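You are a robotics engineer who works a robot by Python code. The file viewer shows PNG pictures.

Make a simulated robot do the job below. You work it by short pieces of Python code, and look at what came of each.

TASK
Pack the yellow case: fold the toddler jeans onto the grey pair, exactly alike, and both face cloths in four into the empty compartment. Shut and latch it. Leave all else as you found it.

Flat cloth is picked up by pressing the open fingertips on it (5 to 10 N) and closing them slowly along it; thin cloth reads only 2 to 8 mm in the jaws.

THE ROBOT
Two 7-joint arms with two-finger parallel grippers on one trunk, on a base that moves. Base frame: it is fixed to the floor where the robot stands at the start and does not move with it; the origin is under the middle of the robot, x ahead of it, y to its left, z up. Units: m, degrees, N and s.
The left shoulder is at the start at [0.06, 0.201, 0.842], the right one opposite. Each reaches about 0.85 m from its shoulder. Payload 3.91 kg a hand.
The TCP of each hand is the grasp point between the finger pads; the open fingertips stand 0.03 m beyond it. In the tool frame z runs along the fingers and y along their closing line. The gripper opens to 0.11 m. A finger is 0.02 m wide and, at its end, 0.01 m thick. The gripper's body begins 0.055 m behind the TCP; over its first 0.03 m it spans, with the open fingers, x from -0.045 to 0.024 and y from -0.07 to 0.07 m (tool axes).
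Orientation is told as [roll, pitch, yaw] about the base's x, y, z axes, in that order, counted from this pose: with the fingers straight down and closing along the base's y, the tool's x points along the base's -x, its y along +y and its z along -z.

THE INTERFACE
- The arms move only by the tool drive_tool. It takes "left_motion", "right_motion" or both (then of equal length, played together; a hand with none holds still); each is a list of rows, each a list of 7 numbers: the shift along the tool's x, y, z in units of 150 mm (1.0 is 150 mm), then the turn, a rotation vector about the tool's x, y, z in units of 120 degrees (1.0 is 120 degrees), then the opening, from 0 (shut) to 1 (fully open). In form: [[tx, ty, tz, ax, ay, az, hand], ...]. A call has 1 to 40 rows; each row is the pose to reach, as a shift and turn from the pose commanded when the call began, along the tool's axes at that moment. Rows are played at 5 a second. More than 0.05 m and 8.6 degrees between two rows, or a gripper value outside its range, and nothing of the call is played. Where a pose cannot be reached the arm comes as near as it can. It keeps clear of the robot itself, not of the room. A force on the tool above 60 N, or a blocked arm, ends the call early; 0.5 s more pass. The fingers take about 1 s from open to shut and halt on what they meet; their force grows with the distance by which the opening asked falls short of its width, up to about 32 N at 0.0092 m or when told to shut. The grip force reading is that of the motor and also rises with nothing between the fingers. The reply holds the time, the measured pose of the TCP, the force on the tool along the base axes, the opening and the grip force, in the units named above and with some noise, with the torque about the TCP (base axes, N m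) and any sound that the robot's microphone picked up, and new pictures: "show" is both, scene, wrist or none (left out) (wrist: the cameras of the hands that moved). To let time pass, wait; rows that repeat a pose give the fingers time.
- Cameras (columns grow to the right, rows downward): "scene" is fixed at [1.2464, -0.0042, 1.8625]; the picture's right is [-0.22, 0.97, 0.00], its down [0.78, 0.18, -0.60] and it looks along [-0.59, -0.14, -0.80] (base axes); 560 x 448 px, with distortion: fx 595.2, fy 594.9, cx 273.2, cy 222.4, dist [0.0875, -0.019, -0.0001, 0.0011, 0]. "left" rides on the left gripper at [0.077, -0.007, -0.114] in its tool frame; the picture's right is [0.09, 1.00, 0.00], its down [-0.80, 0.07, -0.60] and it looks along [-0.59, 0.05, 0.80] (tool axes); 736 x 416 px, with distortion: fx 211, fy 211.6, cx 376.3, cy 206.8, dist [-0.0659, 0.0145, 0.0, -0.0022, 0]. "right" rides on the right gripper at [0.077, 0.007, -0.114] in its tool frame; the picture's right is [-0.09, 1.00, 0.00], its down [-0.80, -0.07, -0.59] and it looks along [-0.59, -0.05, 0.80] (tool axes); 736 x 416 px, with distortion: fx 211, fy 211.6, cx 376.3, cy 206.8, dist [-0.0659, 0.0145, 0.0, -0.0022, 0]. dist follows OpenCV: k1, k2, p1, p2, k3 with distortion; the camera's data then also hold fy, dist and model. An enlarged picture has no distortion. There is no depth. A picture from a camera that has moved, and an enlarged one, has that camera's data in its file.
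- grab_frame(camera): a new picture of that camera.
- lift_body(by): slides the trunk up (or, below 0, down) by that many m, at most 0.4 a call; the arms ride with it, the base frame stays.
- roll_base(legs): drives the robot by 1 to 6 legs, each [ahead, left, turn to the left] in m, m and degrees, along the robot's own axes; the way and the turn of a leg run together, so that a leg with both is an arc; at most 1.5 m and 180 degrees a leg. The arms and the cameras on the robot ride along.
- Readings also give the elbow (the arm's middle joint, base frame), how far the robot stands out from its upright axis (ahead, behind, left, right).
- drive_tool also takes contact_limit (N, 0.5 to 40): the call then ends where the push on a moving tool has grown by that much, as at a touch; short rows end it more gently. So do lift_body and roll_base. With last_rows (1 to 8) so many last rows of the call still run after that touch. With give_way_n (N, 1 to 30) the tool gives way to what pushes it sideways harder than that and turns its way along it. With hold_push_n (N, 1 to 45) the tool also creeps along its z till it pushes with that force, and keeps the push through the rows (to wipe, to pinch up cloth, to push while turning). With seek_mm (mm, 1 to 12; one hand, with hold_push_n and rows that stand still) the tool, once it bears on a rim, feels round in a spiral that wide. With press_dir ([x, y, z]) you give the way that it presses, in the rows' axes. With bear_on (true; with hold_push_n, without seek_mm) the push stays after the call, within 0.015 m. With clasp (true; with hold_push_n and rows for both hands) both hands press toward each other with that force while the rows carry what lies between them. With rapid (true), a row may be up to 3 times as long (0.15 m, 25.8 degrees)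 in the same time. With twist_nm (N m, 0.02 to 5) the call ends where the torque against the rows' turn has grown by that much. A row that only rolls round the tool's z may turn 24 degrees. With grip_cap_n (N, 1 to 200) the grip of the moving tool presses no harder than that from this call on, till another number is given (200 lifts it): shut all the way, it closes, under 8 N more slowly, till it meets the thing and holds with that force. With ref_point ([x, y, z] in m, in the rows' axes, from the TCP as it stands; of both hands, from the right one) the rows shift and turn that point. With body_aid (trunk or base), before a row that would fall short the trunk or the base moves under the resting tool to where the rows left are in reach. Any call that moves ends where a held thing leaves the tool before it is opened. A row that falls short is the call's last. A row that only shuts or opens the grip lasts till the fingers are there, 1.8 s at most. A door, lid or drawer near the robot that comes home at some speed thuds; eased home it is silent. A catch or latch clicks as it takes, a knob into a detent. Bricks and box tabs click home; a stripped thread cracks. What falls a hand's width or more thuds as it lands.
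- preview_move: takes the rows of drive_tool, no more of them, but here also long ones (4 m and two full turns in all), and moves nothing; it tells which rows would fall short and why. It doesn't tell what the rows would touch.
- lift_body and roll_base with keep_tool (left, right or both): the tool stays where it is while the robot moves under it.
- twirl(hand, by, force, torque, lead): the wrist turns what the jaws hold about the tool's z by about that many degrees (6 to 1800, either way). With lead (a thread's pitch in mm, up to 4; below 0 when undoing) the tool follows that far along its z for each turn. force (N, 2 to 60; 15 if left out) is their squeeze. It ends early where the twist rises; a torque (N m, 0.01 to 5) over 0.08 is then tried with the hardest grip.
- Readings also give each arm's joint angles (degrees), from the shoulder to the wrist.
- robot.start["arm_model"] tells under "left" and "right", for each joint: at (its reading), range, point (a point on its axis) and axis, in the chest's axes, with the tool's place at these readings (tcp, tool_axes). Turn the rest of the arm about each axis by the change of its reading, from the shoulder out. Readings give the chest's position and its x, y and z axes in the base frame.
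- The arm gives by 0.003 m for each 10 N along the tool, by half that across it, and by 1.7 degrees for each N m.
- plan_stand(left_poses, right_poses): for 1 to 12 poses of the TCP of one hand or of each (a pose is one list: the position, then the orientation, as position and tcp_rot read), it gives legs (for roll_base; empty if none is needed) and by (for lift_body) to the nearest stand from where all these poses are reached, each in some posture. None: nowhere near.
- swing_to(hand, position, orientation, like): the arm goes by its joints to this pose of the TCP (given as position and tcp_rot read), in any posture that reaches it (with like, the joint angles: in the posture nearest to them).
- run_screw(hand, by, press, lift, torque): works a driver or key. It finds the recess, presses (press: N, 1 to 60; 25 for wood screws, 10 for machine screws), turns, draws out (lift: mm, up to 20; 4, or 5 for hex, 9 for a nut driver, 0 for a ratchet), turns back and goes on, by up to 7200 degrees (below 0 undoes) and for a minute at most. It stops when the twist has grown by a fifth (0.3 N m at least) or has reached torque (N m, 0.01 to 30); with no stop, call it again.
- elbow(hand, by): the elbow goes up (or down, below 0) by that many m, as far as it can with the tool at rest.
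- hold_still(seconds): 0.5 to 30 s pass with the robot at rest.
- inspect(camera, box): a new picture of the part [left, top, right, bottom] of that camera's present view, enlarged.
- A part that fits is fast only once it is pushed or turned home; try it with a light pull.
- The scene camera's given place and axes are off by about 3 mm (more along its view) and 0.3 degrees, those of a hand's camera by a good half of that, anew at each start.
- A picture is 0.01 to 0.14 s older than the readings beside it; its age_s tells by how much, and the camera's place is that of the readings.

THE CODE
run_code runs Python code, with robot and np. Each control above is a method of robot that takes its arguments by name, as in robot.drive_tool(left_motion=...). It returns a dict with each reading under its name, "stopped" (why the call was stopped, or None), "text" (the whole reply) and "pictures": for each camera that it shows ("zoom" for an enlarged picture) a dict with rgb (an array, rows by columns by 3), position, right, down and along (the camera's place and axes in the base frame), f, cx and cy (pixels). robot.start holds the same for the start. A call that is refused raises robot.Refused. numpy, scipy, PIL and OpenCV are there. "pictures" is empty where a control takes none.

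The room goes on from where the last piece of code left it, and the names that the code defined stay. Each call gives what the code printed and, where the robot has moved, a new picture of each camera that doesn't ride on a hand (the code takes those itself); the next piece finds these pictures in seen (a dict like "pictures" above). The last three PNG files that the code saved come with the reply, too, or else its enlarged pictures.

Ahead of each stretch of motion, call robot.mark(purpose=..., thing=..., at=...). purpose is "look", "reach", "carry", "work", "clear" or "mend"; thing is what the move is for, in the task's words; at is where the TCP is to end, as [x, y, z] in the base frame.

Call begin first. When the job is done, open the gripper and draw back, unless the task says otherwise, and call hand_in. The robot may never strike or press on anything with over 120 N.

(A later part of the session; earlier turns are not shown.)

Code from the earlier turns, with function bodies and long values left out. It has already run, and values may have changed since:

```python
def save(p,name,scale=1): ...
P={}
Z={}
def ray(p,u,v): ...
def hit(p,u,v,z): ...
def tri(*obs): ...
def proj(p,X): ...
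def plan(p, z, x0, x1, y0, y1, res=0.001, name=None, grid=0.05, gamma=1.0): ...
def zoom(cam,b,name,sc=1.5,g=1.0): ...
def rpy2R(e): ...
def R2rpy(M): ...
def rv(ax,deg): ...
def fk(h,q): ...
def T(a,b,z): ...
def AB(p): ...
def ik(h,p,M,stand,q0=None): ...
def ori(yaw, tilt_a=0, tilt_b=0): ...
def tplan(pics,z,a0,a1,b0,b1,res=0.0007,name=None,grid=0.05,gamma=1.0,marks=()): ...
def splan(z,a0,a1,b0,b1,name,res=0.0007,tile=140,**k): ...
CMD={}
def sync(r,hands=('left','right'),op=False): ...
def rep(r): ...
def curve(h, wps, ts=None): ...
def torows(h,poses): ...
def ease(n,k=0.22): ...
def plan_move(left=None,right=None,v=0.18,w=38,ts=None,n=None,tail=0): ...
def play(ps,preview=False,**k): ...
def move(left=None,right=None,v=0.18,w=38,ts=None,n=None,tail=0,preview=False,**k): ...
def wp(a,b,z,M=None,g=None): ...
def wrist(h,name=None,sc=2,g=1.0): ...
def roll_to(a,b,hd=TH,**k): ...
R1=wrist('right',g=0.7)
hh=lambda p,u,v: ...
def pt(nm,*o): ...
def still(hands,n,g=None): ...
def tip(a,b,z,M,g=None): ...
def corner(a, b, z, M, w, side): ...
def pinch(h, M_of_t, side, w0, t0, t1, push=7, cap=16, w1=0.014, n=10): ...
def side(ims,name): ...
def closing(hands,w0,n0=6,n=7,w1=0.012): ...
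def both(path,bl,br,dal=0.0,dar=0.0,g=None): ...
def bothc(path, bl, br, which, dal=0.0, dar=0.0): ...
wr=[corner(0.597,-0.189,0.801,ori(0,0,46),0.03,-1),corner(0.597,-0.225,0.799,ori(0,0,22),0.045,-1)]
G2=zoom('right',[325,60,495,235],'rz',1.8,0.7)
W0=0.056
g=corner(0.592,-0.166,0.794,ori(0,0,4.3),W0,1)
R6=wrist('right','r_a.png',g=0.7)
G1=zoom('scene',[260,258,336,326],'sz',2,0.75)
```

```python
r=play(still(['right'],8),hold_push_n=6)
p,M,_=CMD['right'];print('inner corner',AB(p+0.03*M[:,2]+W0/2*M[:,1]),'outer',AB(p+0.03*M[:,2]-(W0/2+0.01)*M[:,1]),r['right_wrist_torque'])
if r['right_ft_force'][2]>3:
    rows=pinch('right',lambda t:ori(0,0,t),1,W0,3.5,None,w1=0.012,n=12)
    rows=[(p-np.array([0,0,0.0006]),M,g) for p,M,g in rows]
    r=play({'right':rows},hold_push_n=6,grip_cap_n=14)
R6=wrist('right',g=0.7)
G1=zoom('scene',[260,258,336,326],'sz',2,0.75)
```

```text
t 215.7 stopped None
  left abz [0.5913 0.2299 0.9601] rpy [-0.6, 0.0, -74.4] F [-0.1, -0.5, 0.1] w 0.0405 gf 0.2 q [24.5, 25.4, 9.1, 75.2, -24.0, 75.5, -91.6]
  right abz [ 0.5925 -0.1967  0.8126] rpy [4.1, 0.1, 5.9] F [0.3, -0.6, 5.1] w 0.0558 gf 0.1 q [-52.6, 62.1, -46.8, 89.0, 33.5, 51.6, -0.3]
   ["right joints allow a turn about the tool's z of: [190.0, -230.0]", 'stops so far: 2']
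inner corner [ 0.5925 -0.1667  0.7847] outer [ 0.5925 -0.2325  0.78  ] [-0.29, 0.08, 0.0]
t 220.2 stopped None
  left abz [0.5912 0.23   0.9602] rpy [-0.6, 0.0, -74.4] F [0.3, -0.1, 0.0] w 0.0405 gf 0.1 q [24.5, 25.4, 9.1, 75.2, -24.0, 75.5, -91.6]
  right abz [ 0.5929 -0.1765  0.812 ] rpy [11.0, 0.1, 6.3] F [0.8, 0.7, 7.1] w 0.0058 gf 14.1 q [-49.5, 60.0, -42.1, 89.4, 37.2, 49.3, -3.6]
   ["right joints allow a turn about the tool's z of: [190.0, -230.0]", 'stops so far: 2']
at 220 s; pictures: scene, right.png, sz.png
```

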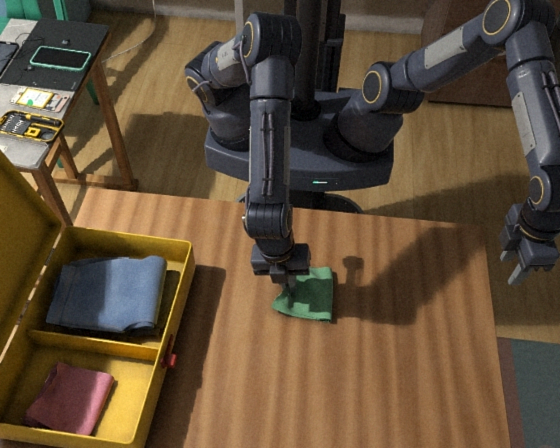

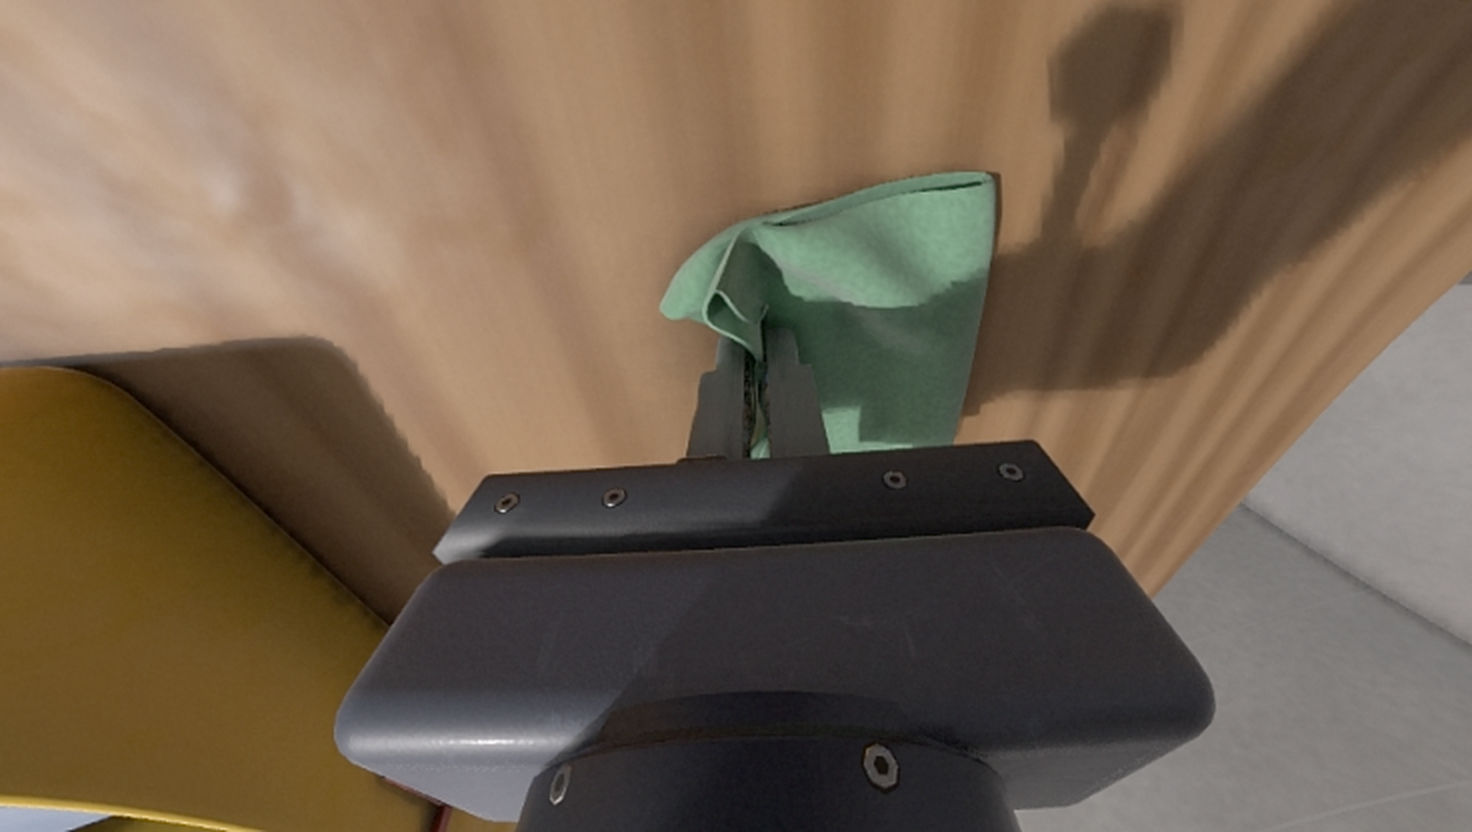

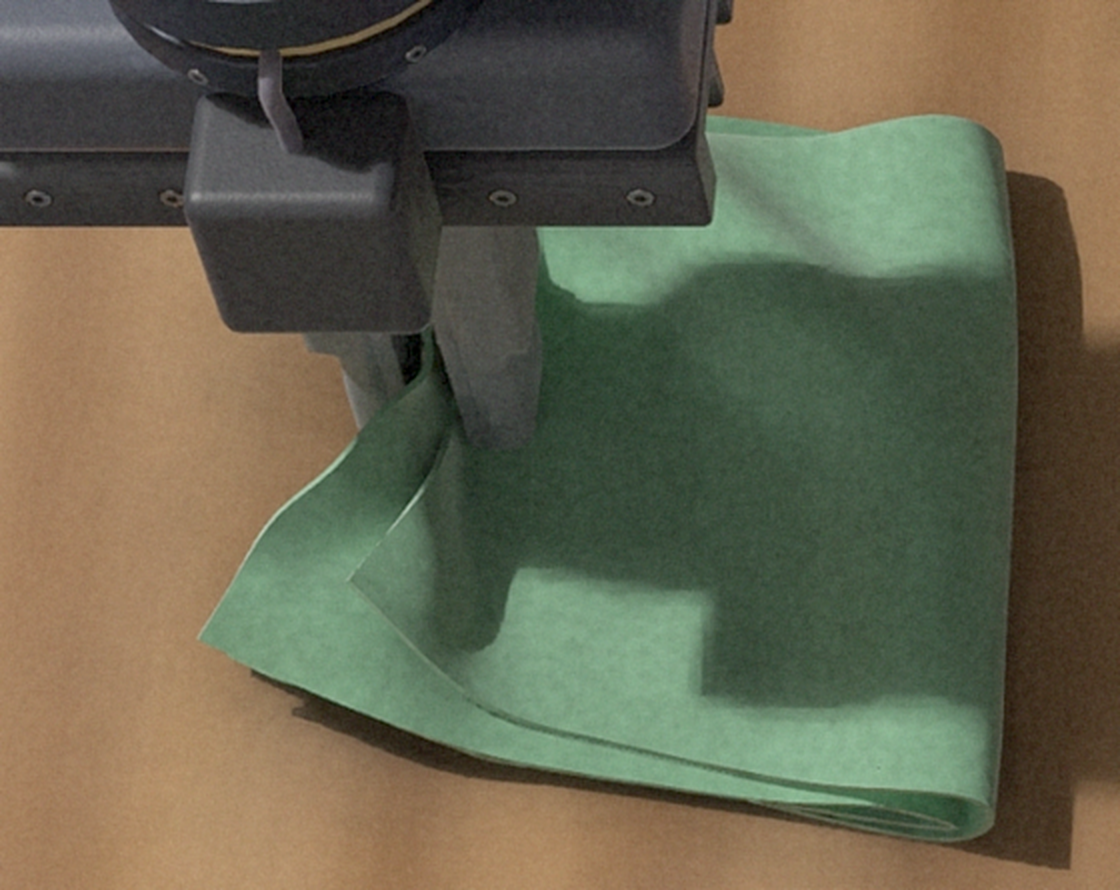

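```python
CMD['right']=(CMD['right'][0]-np.array([0,0,0.0015]),CMD['right'][1],0.0)
robot.mark(purpose='carry',thing='green face cloth',at=T(0.86,-0.565,0.84).tolist())
r=move(right=[tip(0.595,-0.158,0.84,ori(0,0,12)),tip(0.63,-0.18,0.94,ori(0,5,6))],v=0.13)
R6=wrist('right','r_a.png',g=0.7)
zoom('scene',[230,225,350,335],'sz',1.8,0.7)
```

```text
t 222.5 stopped None
  left abz [0.5913 0.2299 0.9602] rpy [-0.6, 0.0, -74.4] F [-0.4, -0.5, 0.2] w 0.0405 gf 0.1 q [24.5, 25.4, 9.1, 75.2, -24.0, 75.5, -91.7]
  right abz [ 0.6267 -0.1841  0.9692] rpy [5.8, -5.2, 5.8] F [0.9, 0.5, -0.3] w 0.0058 gf 13.5 q [-57.3, 51.7, -52.9, 75.1, 25.6, 68.8, 7.7]
   ["right joints allow a turn about the tool's z of: [180.0, -210.0]", 'stops so far: 2']
at 223 s; pictures: scene, r_a.png, sz.png
```

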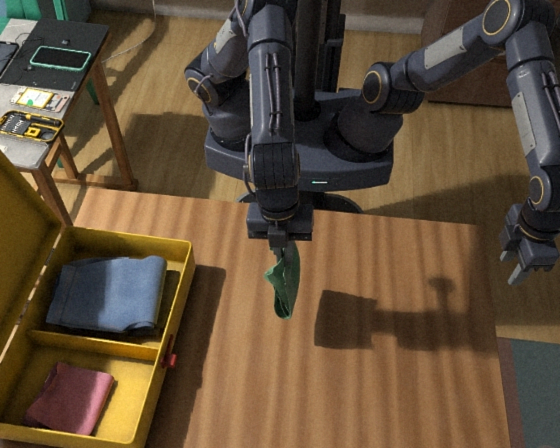

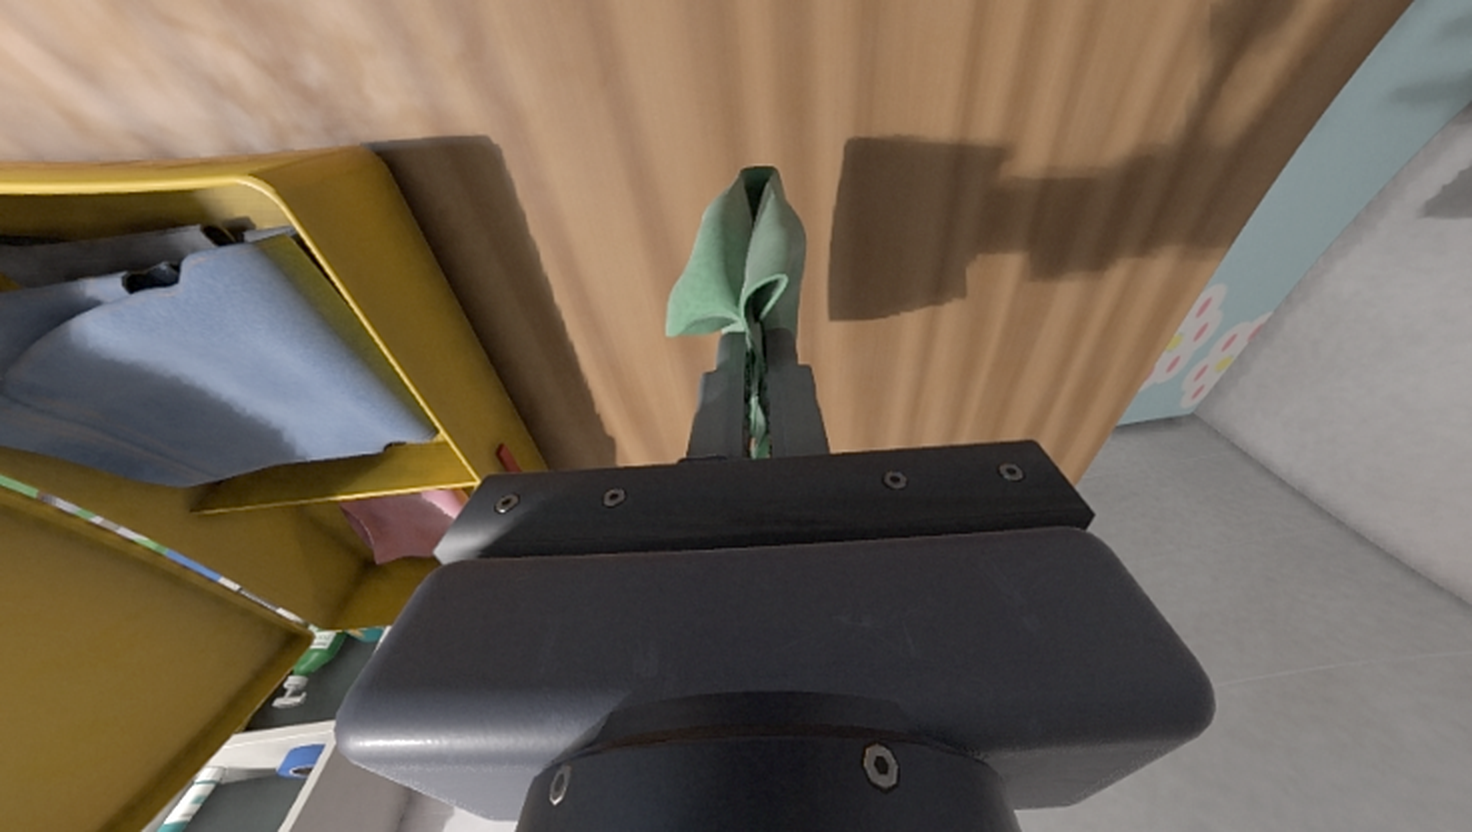

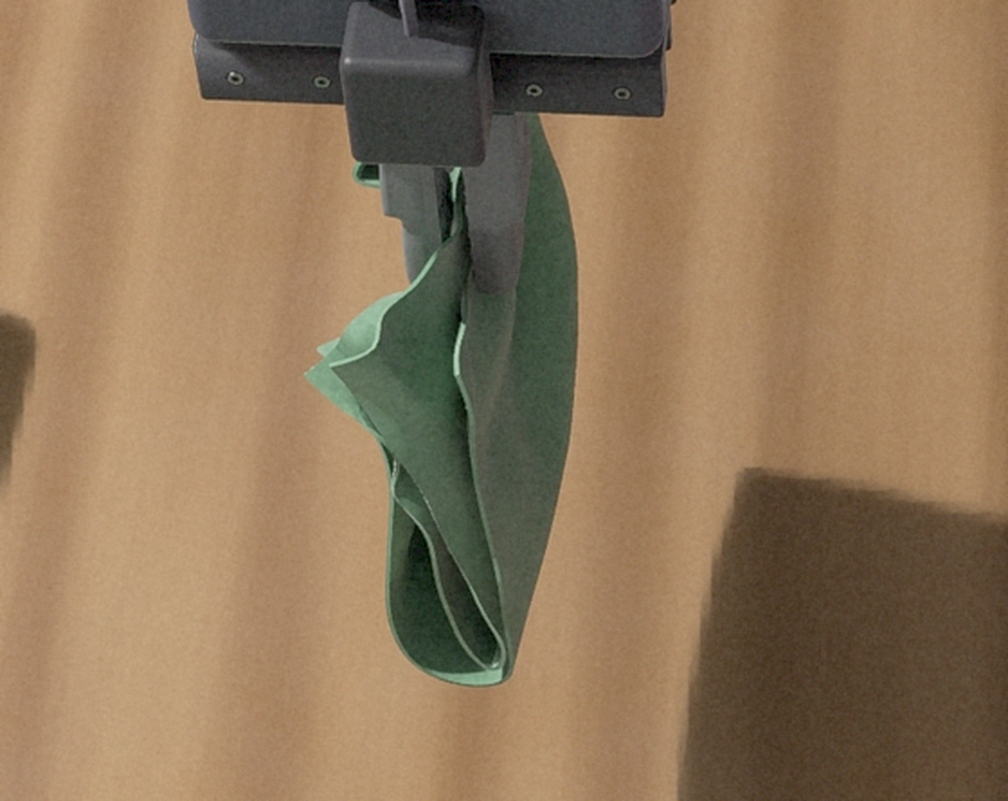

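```python
wr=[tip(0.72,-0.29,0.995,ori(0,14,4)),tip(0.81,-0.425,1.0,ori(0,23,4)),tip(0.856,-0.474,0.96,ori(0,26,5)),tip(0.858,-0.478,0.915,ori(0,23,7))]
lay=[tip(0.860,-0.50,0.885,ori(5,23,9)),tip(0.866,-0.537,0.847,ori(13,25,12)),tip(0.873,-0.560,0.82,ori(20,27,13))]
pv=move(right=wr+lay,preview=True,v=0.15)
if 'every row' in pv['text']:
    r=move(right=wr,v=0.15)
    S6=zoom('scene',[0,290,190,448],'s_a',1.6,0.6)
    r=move(right=lay,v=0.07)
    R6=wrist('right',g=0.6)
    S6=zoom('scene',[0,320,160,448],'sz',1.8,0.6)
```

```text
preview 27 rows: every row is in reach
t 228.2 stopped None
  left abz [0.5914 0.2294 0.9604] rpy [-0.6, 0.0, -74.4] F [-0.2, -0.3, 0.4] w 0.0405 gf 0.1 q [24.6, 25.3, 9.1, 75.3, -24.0, 75.5, -91.7]
  right abz [ 0.8452 -0.4836  0.9419] rpy [7.0, -23.3, 5.7] F [1.1, 1.7, -0.8] w 0.0058 gf 12.9 q [-5.7, 61.7, -44.5, 32.3, 33.2, 67.8, -20.7]
   ["right joints allow a turn about the tool's z of: [190.0, -160.0]", 'stops so far: 2']
t 232.0 stopped None
  left abz [0.5913 0.2292 0.9608] rpy [-0.6, 0.0, -74.4] F [-0.2, -0.1, 0.2] w 0.0405 gf 0.1 q [24.6, 25.2, 9.1, 75.3, -24.0, 75.5, -91.7]
  right abz [ 0.8583 -0.5674  0.8463] rpy [2.2, -29.9, 28.2] F [1.6, 1.7, -1.0] w 0.0058 gf 13.4 q [12.1, 70.6, -33.3, 21.7, 37.6, 64.5, -52.6]
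   ["right joints allow a turn about the tool's z of: [220.0, -120.0]", 'stops so far: 2']
at 232 s; pictures: scene, s_a.png, right.png, sz.png
```

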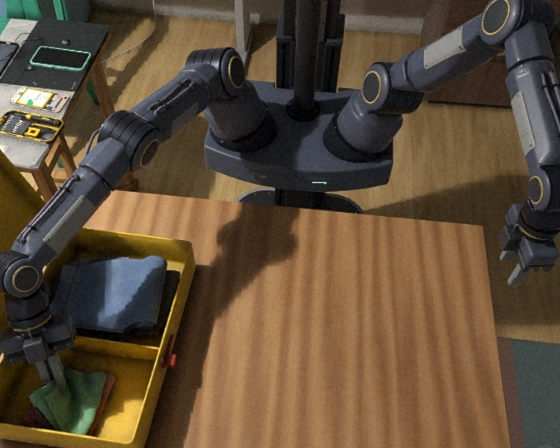

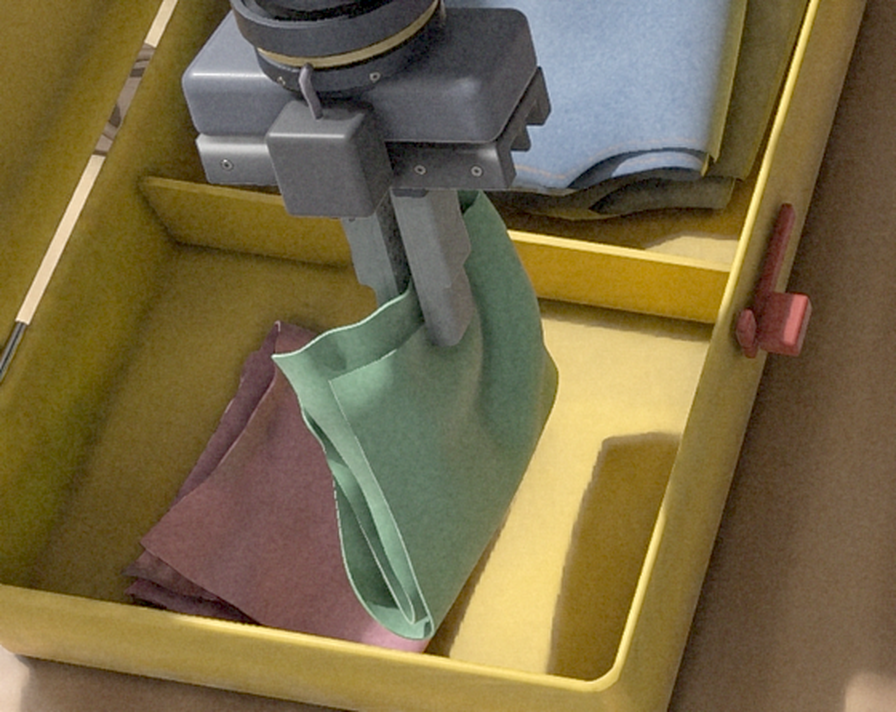

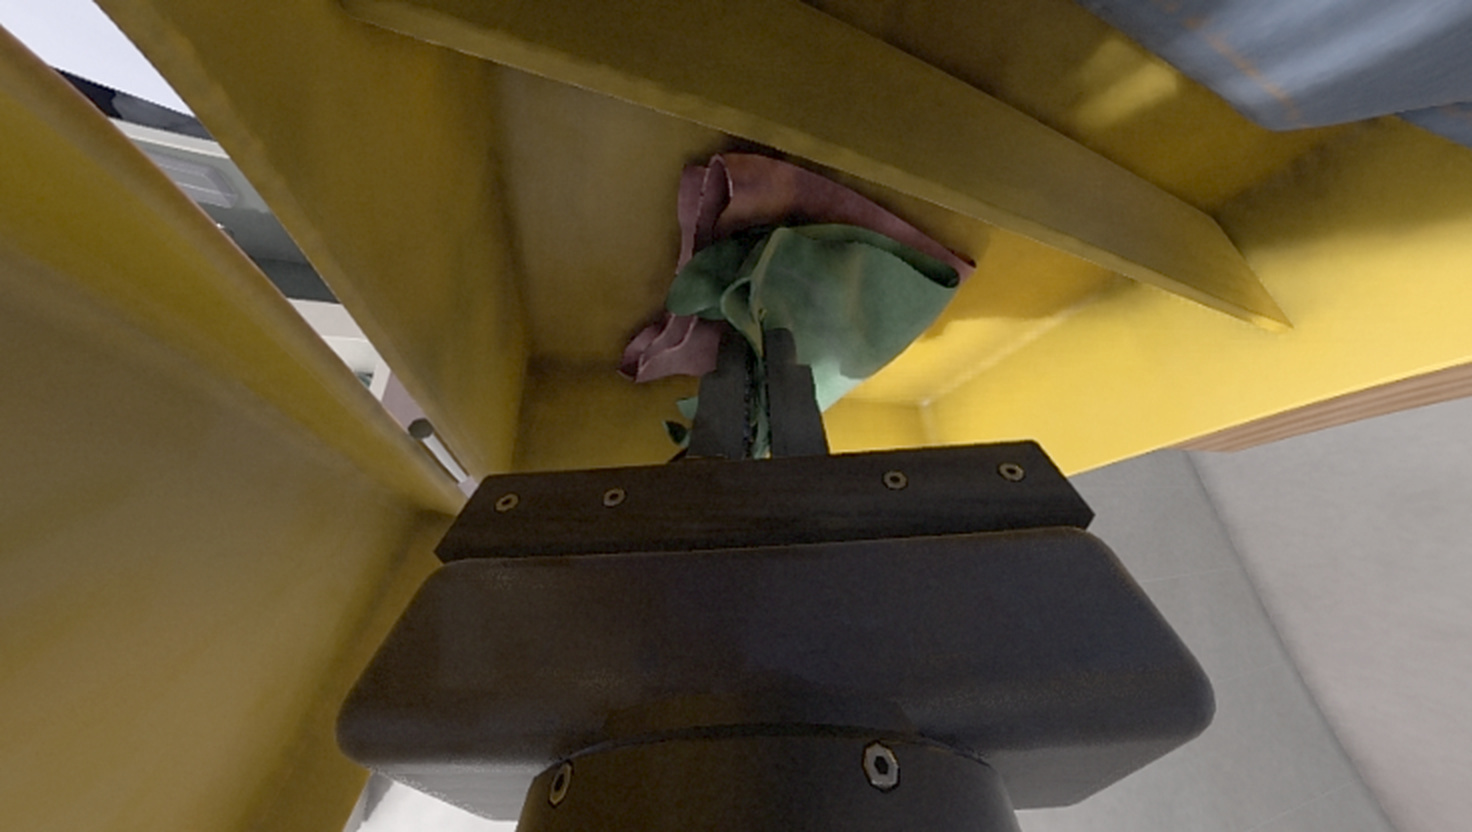

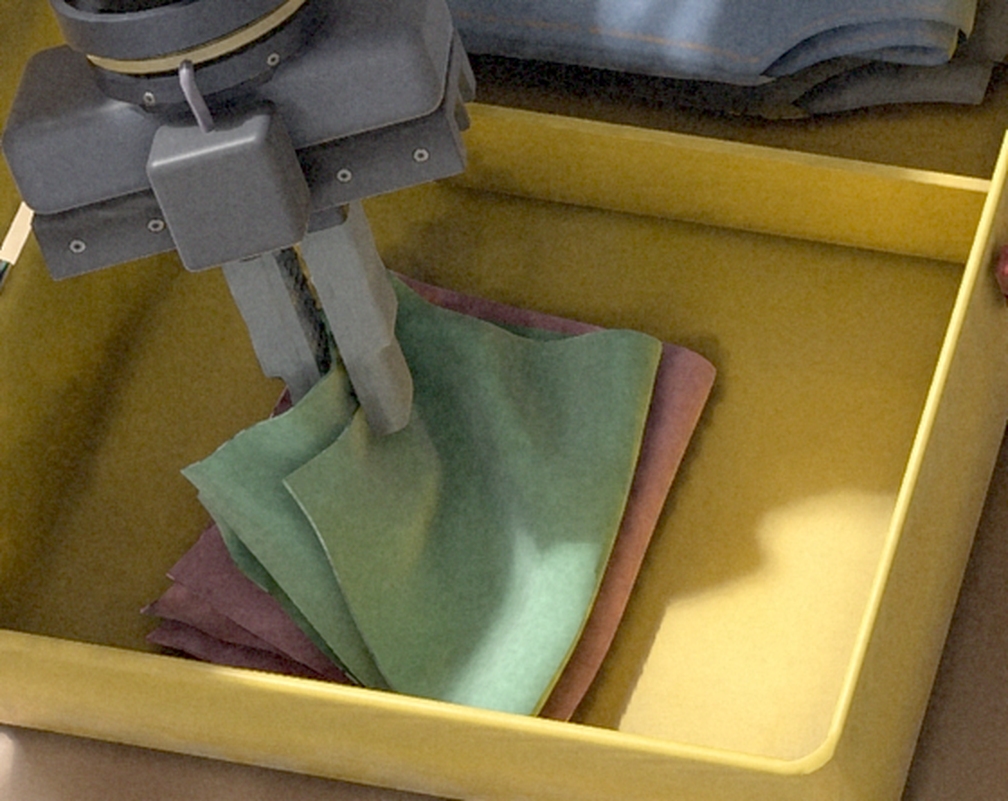

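```python
w2=[corner(0.872,-0.556,0.821,ori(18,27,7),0.052,1)]
pv=move(right=w2,preview=True,n=5)
if 'every row' in pv['text']:
    robot.mark(purpose='clear',thing='green face cloth',at=w2[0][0].tolist())
    r=move(right=w2,n=5,tail=1)
    R6=wrist('right',g=0.6)
    S6=zoom('scene',[0,320,160,448],'sz',1.8,0.6)
```

```text
preview 5 rows: every row is in reach
t 233.5 stopped None
  left abz [0.5914 0.2292 0.9608] rpy [-0.6, 0.0, -74.4] F [-0.6, -0.1, 0.3] w 0.0405 gf 0.1 q [24.6, 25.2, 9.1, 75.3, -24.0, 75.5, -91.7]
  right abz [ 0.8655 -0.5852  0.848 ] rpy [-2.5, -27.8, 26.0] F [1.0, 1.3, -0.9] w 0.0524 gf 0.1 q [12.2, 72.5, -36.7, 17.2, 34.5, 63.9, -46.5]
   ["right joints allow a turn about the tool's z of: [220.0, -130.0]", 'stops so far: 2']
at 233 s; pictures: scene, right.png, sz.png
```

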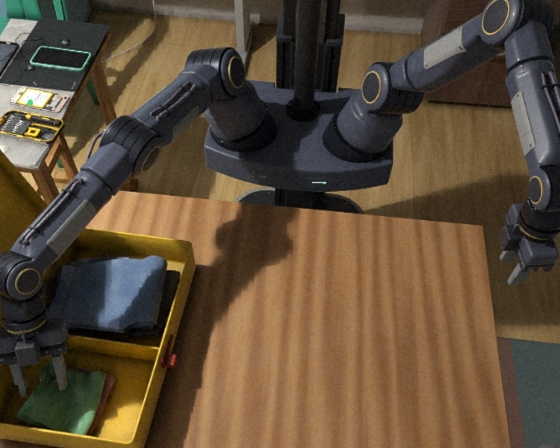

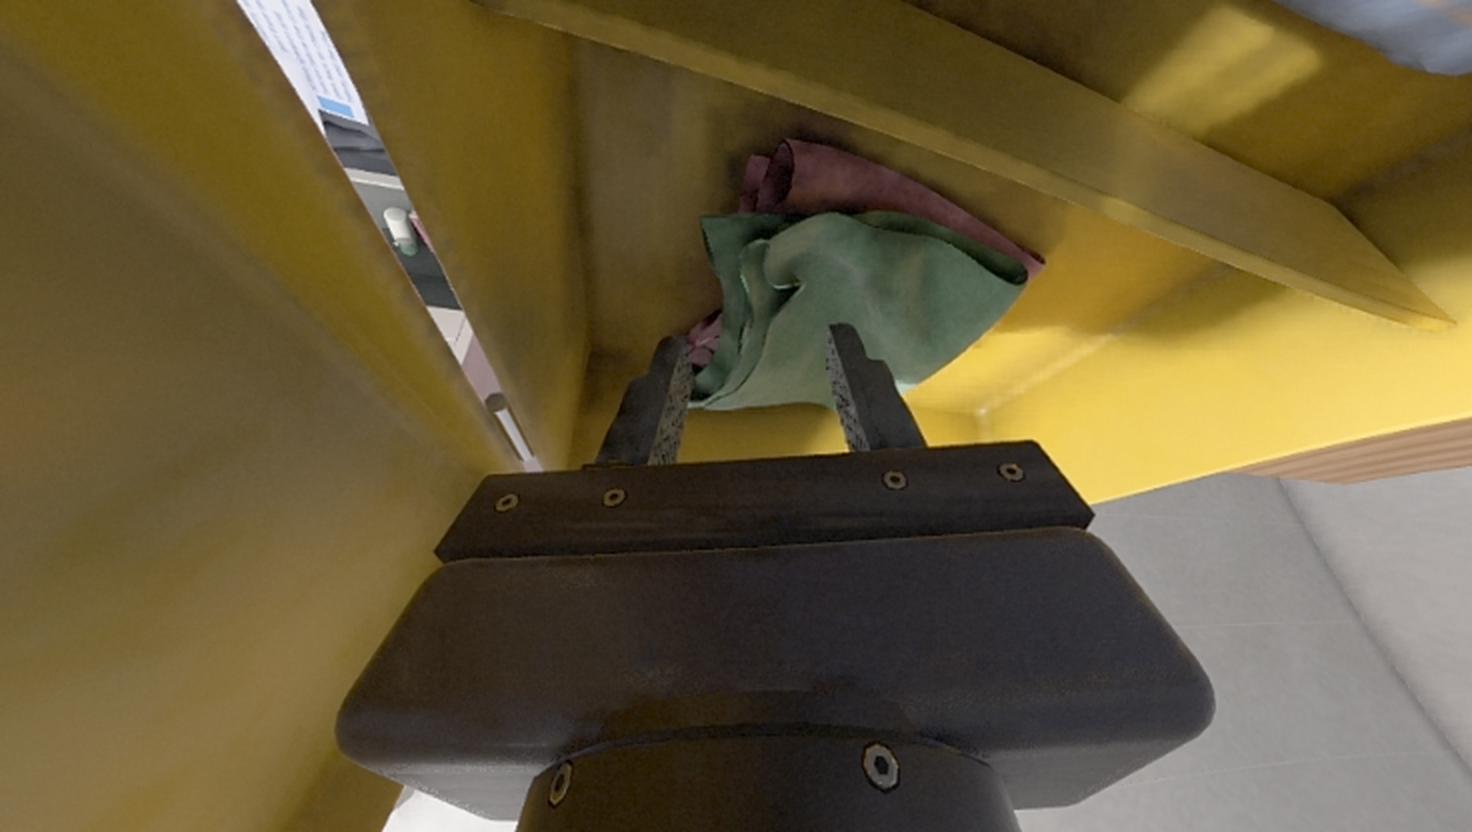

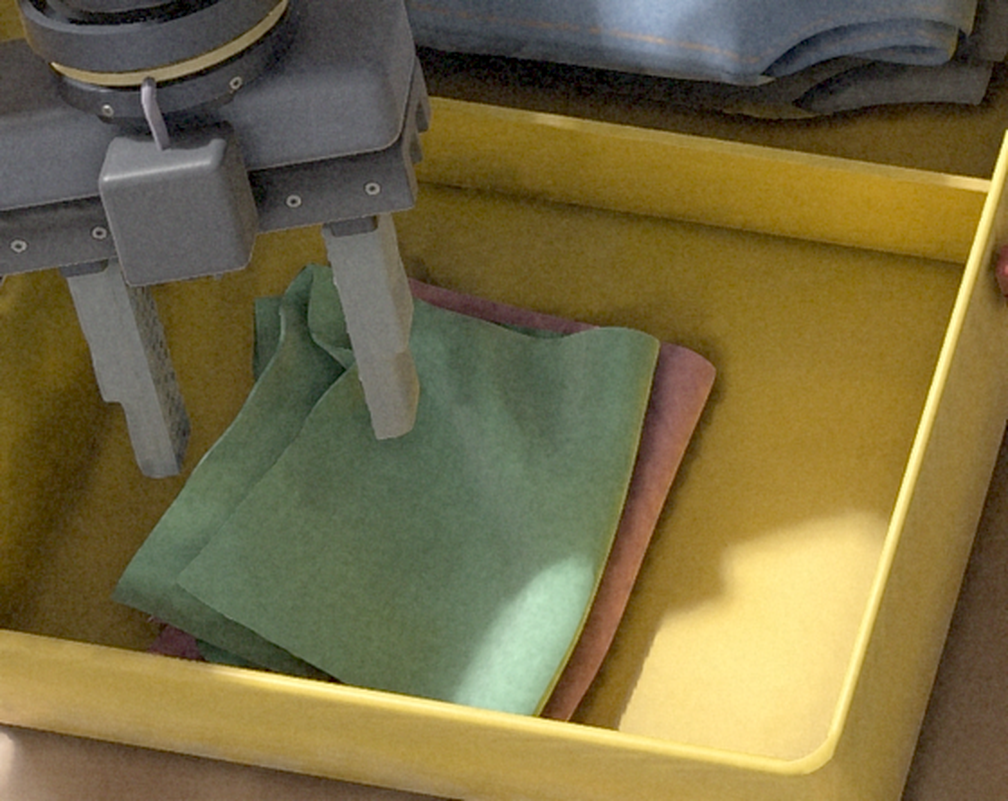

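```python
print(AB(CMD['right'][0]), CMD['right'][2], AB(CMD['left'][0]))
r=robot.grab_frame(camera='scene')
from PIL import Image
Image.fromarray(r['pictures']['scene']['rgb']).resize((1120,896),Image.LANCZOS).save('sc.png')
```

```text
[ 0.867  -0.5842  0.8485] 0.4727272727272727 [0.59 0.23 0.96]
at 233 s; pictures: sc.png
```

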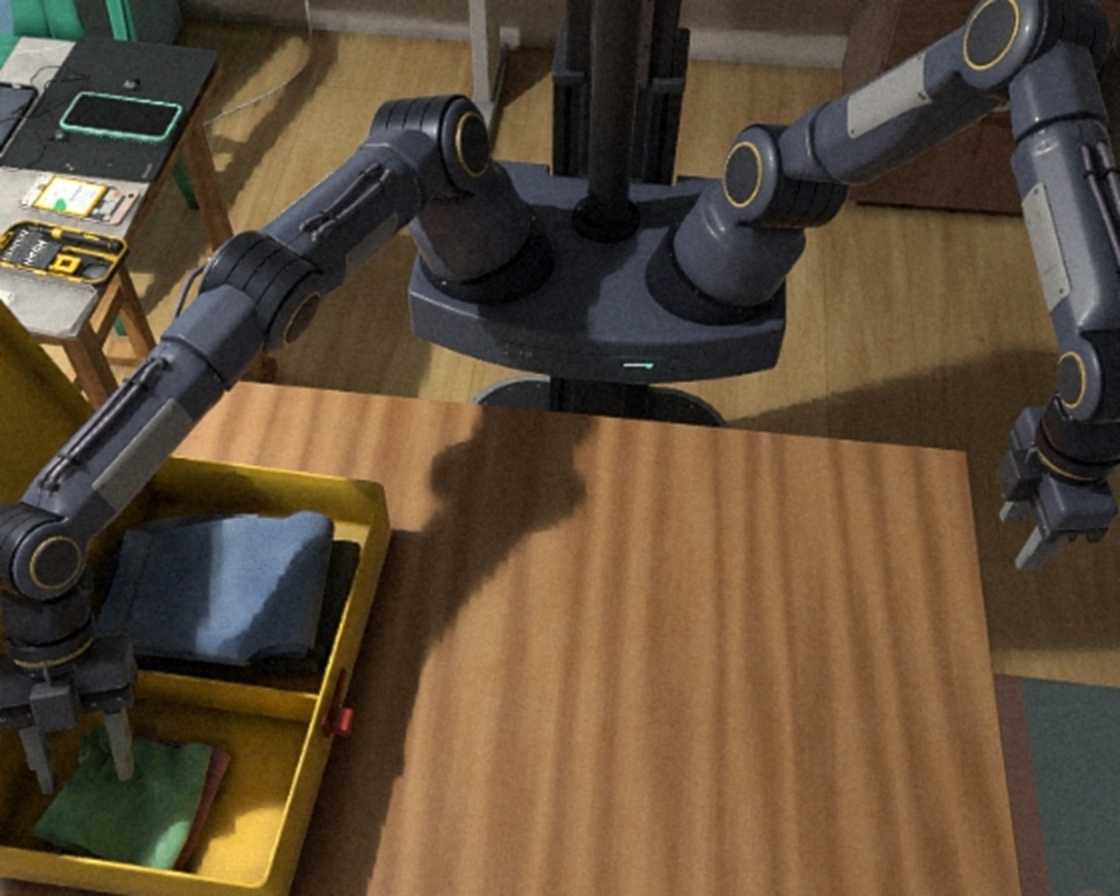

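```python
W=[tip(0.862,-0.575,0.875,ori(18,26,5)),tip(0.83,-0.545,0.94,ori(14,30,2)),wp(0.72,-0.53,1.0,ori(5,45,0)),wp(0.62,-0.54,1.04,ori(0,58,0),0.07)]
r=move(right=W,preview=True)
if 'every row' in r['text']:
    robot.mark(purpose='clear',thing='green face cloth',at=[float(x) for x in W[-1][0]])
    r=move(right=W)
    L1=wrist('right','r1.png',g=0.7)
    zoom('scene',[0,210,240,448],'case',1.5,0.8)
```

```text
preview 13 rows: every row is in reach
t 236.9 stopped None
  left abz [0.5914 0.2291 0.9607] rpy [-0.6, 0.0, -74.4] F [0.2, -0.1, -0.3] w 0.0405 gf 0.1 q [24.5, 25.5, 9.1, 75.0, -24.0, 75.6, -91.7]
  right abz [ 0.6182 -0.5404  1.0397] rpy [0.2, -58.0, 5.6] F [1.8, 1.9, -1.6] w 0.0683 gf 0.0 q [-22.5, 0.7, -39.0, 114.0, 37.1, 6.4, -61.7]
   ["right joints allow a turn about the tool's z of: [270.0, -110.0]", 'stops so far: 2']
at 237 s; pictures: scene, r1.png, case.png
```

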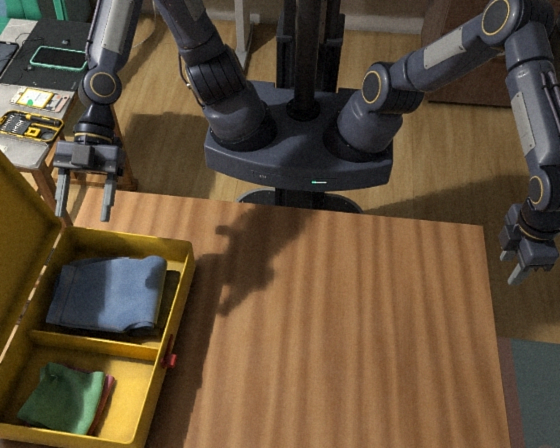

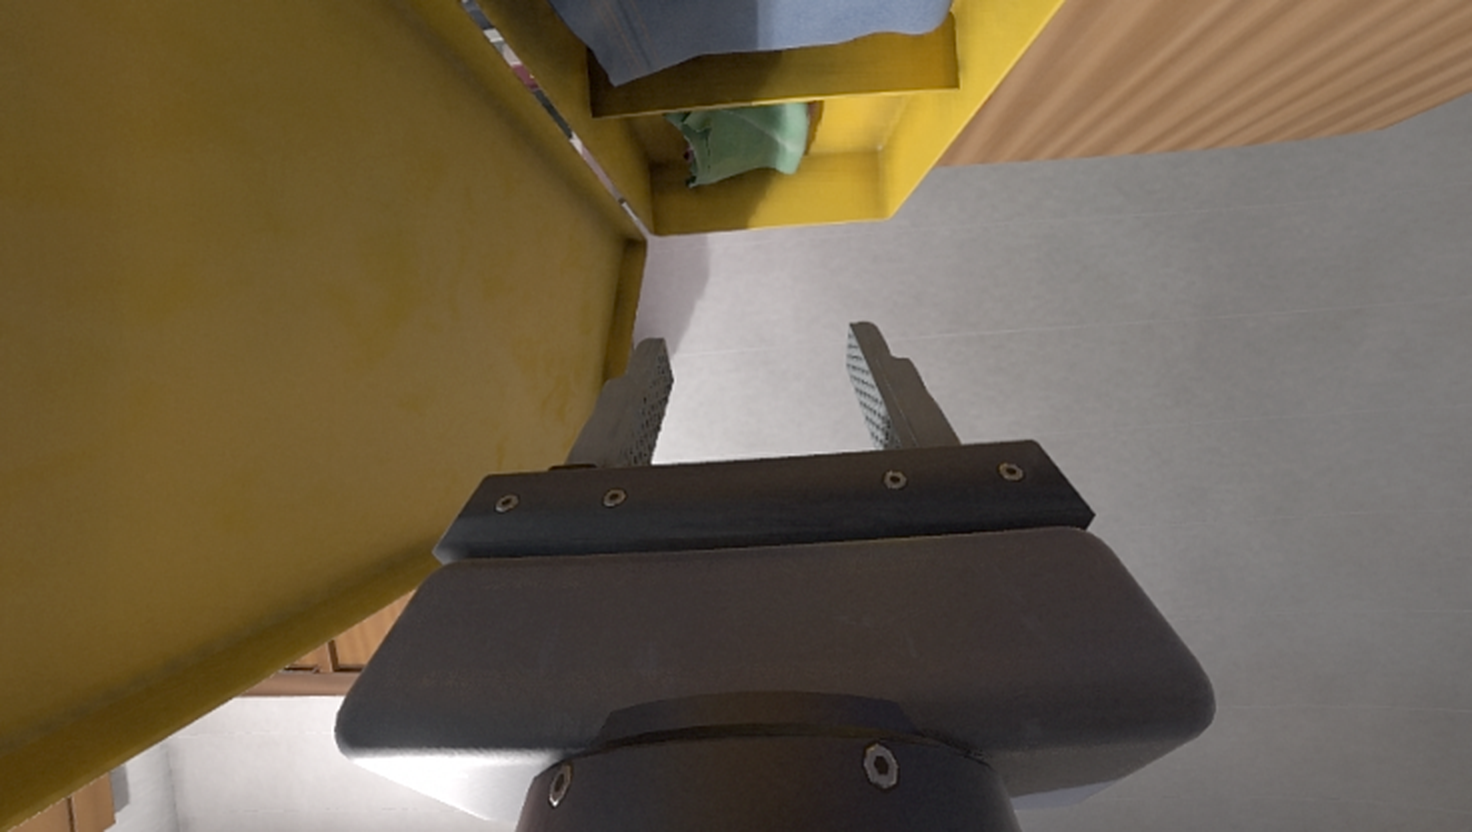

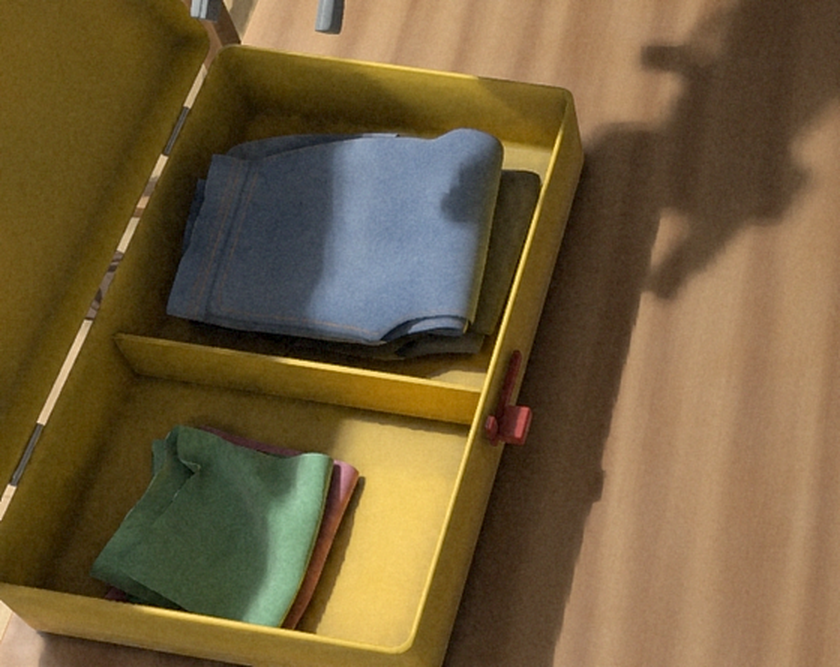

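```python
zoom('scene',[10,345,120,440],'g1',1.6,0.7)
zoom('right',[300,30,440,110],'g2',1.5,0.7)
zoom('right',[200,170,340,290],'tab1',1.5,0.6)
```

```text
at 237 s; pictures: g1.png, g2.png, tab1.png
```

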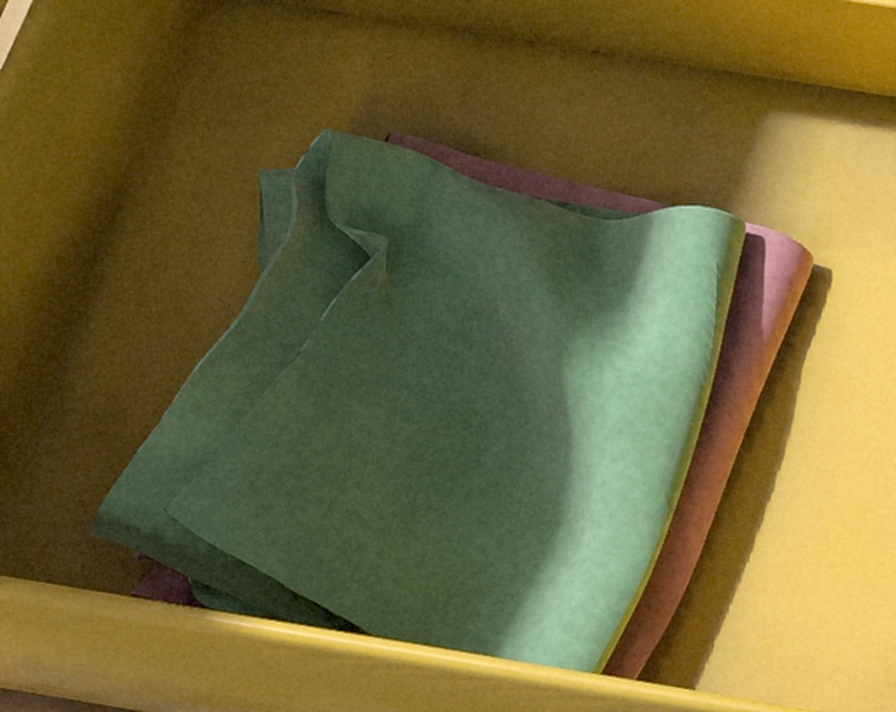

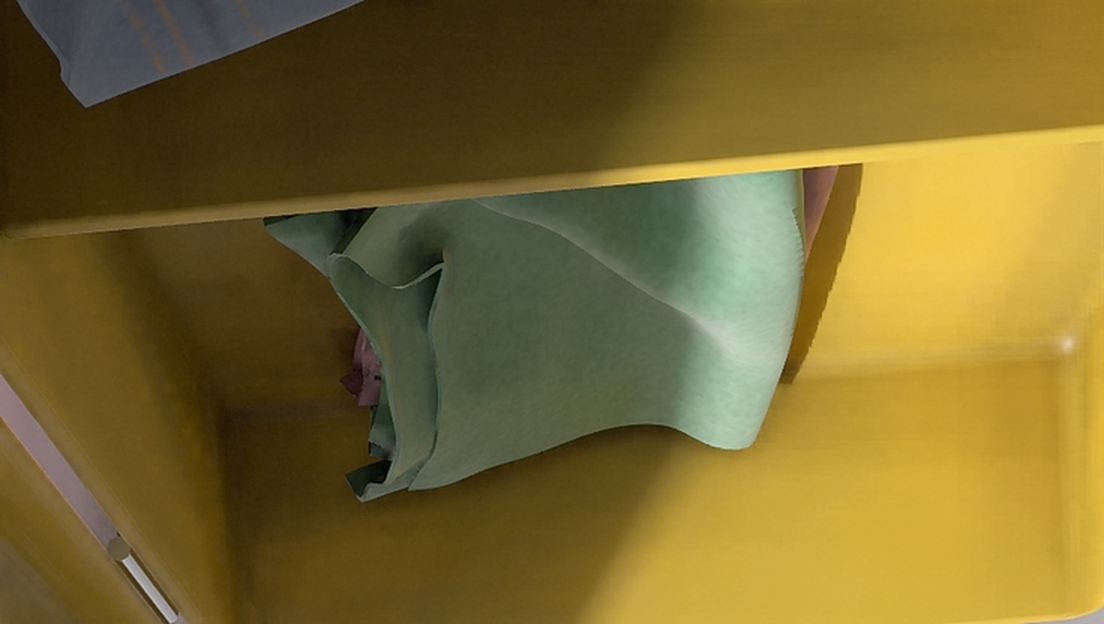

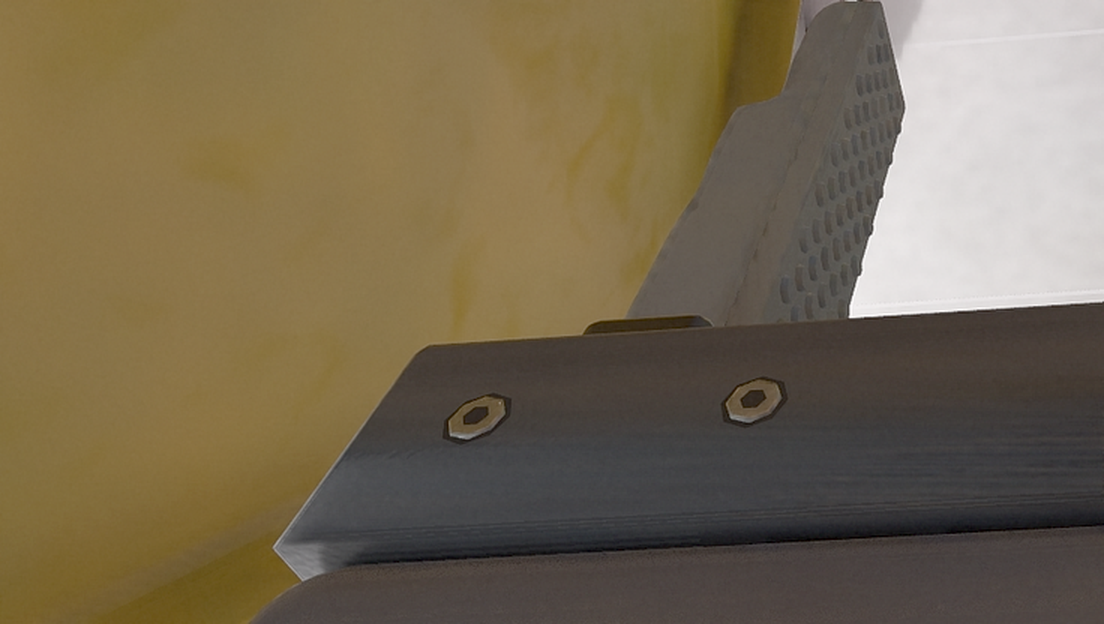

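```python
X=T(0.76,-0.755,1.125)
pics={}
for k,v in list(globals().items()):
    if isinstance(v,dict) and 'rgb' in v: pics[k]=v
for k,v in Z.items(): pics['Z_'+k]=v
for k,v in P.items(): pics['P_'+k]=v
for k,v in pics.items():
    d=X-v['position']
    if d@v['along']>0.02:
        u=proj(v,X)[0];h,w=v['rgb'].shape[:2]
        if 0<u[0]<w and 0<u[1]<h: print(k,u.round(),round(np.linalg.norm(d),2),AB(np.array(v['position'])),v['rgb'].shape)
LL=wrist('left','l1.png',g=0.8)
```

```text
R1 [193. 415.] 0.51 [ 0.3623 -0.4465  1.1789] (416, 736, 3)
L1 [238. 265.] 0.37 [ 0.4803 -0.533   1.0344] (416, 736, 3)
Z_tab1 [262. 326.] 0.37 [ 0.4803 -0.533   1.0344] (416, 736, 3)
P_right [238. 265.] 0.37 [ 0.4803 -0.533   1.0344] (416, 736, 3)
at 237 s; pictures: l1.png
```

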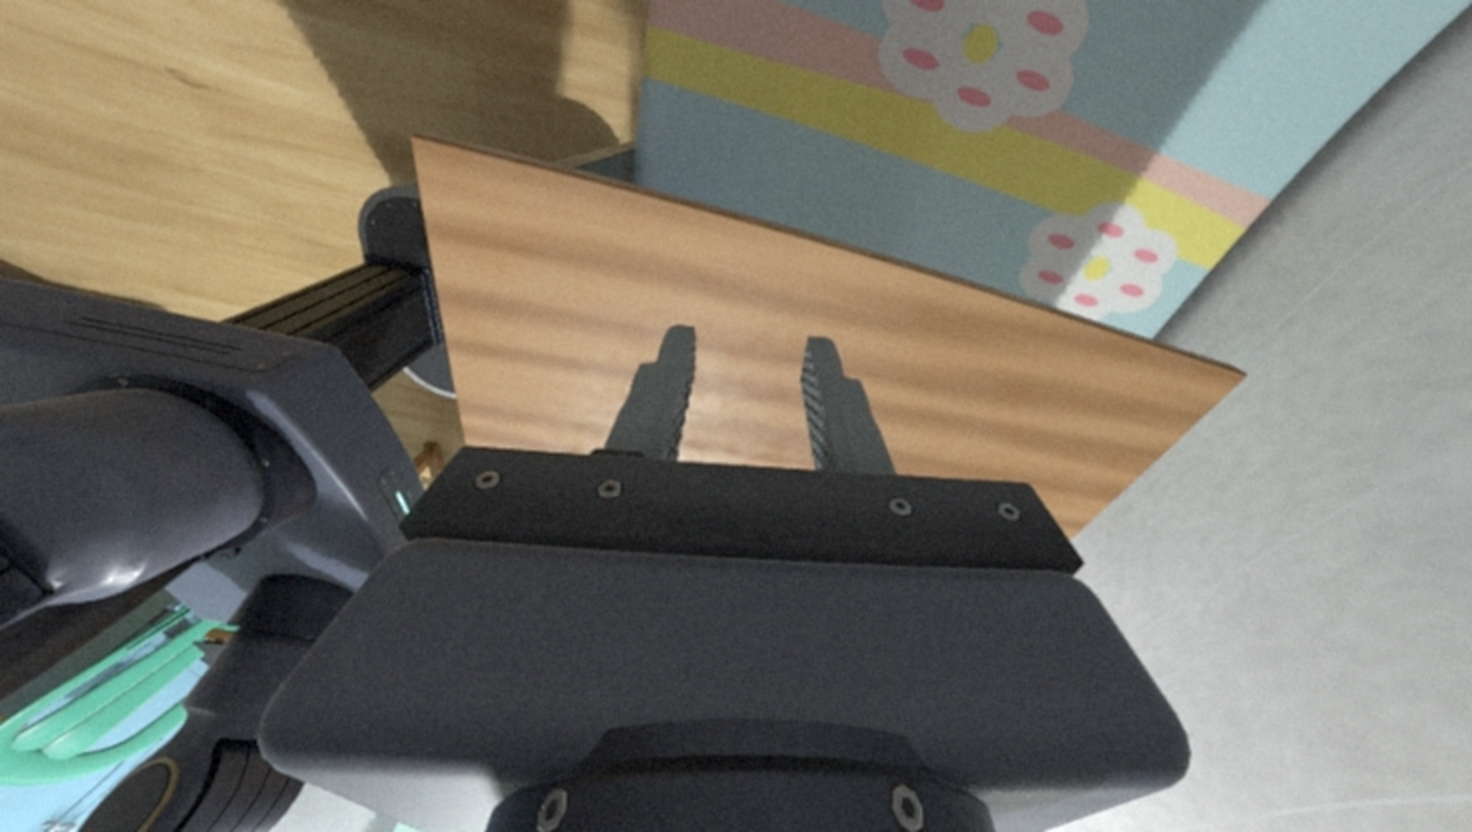

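```python
Image.fromarray((255*(R1['rgb']/255.)**0.7).astype('uint8')).resize((1472,832),Image.LANCZOS).save('a1.png')
zoom('right',[0,250,260,416],'lidf',1.8,0.6)
zoom('right',[200,0,360,200],'hinge',1.6,0.6)
```

```text
at 237 s; pictures: a1.png, lidf.png, hinge.png
```

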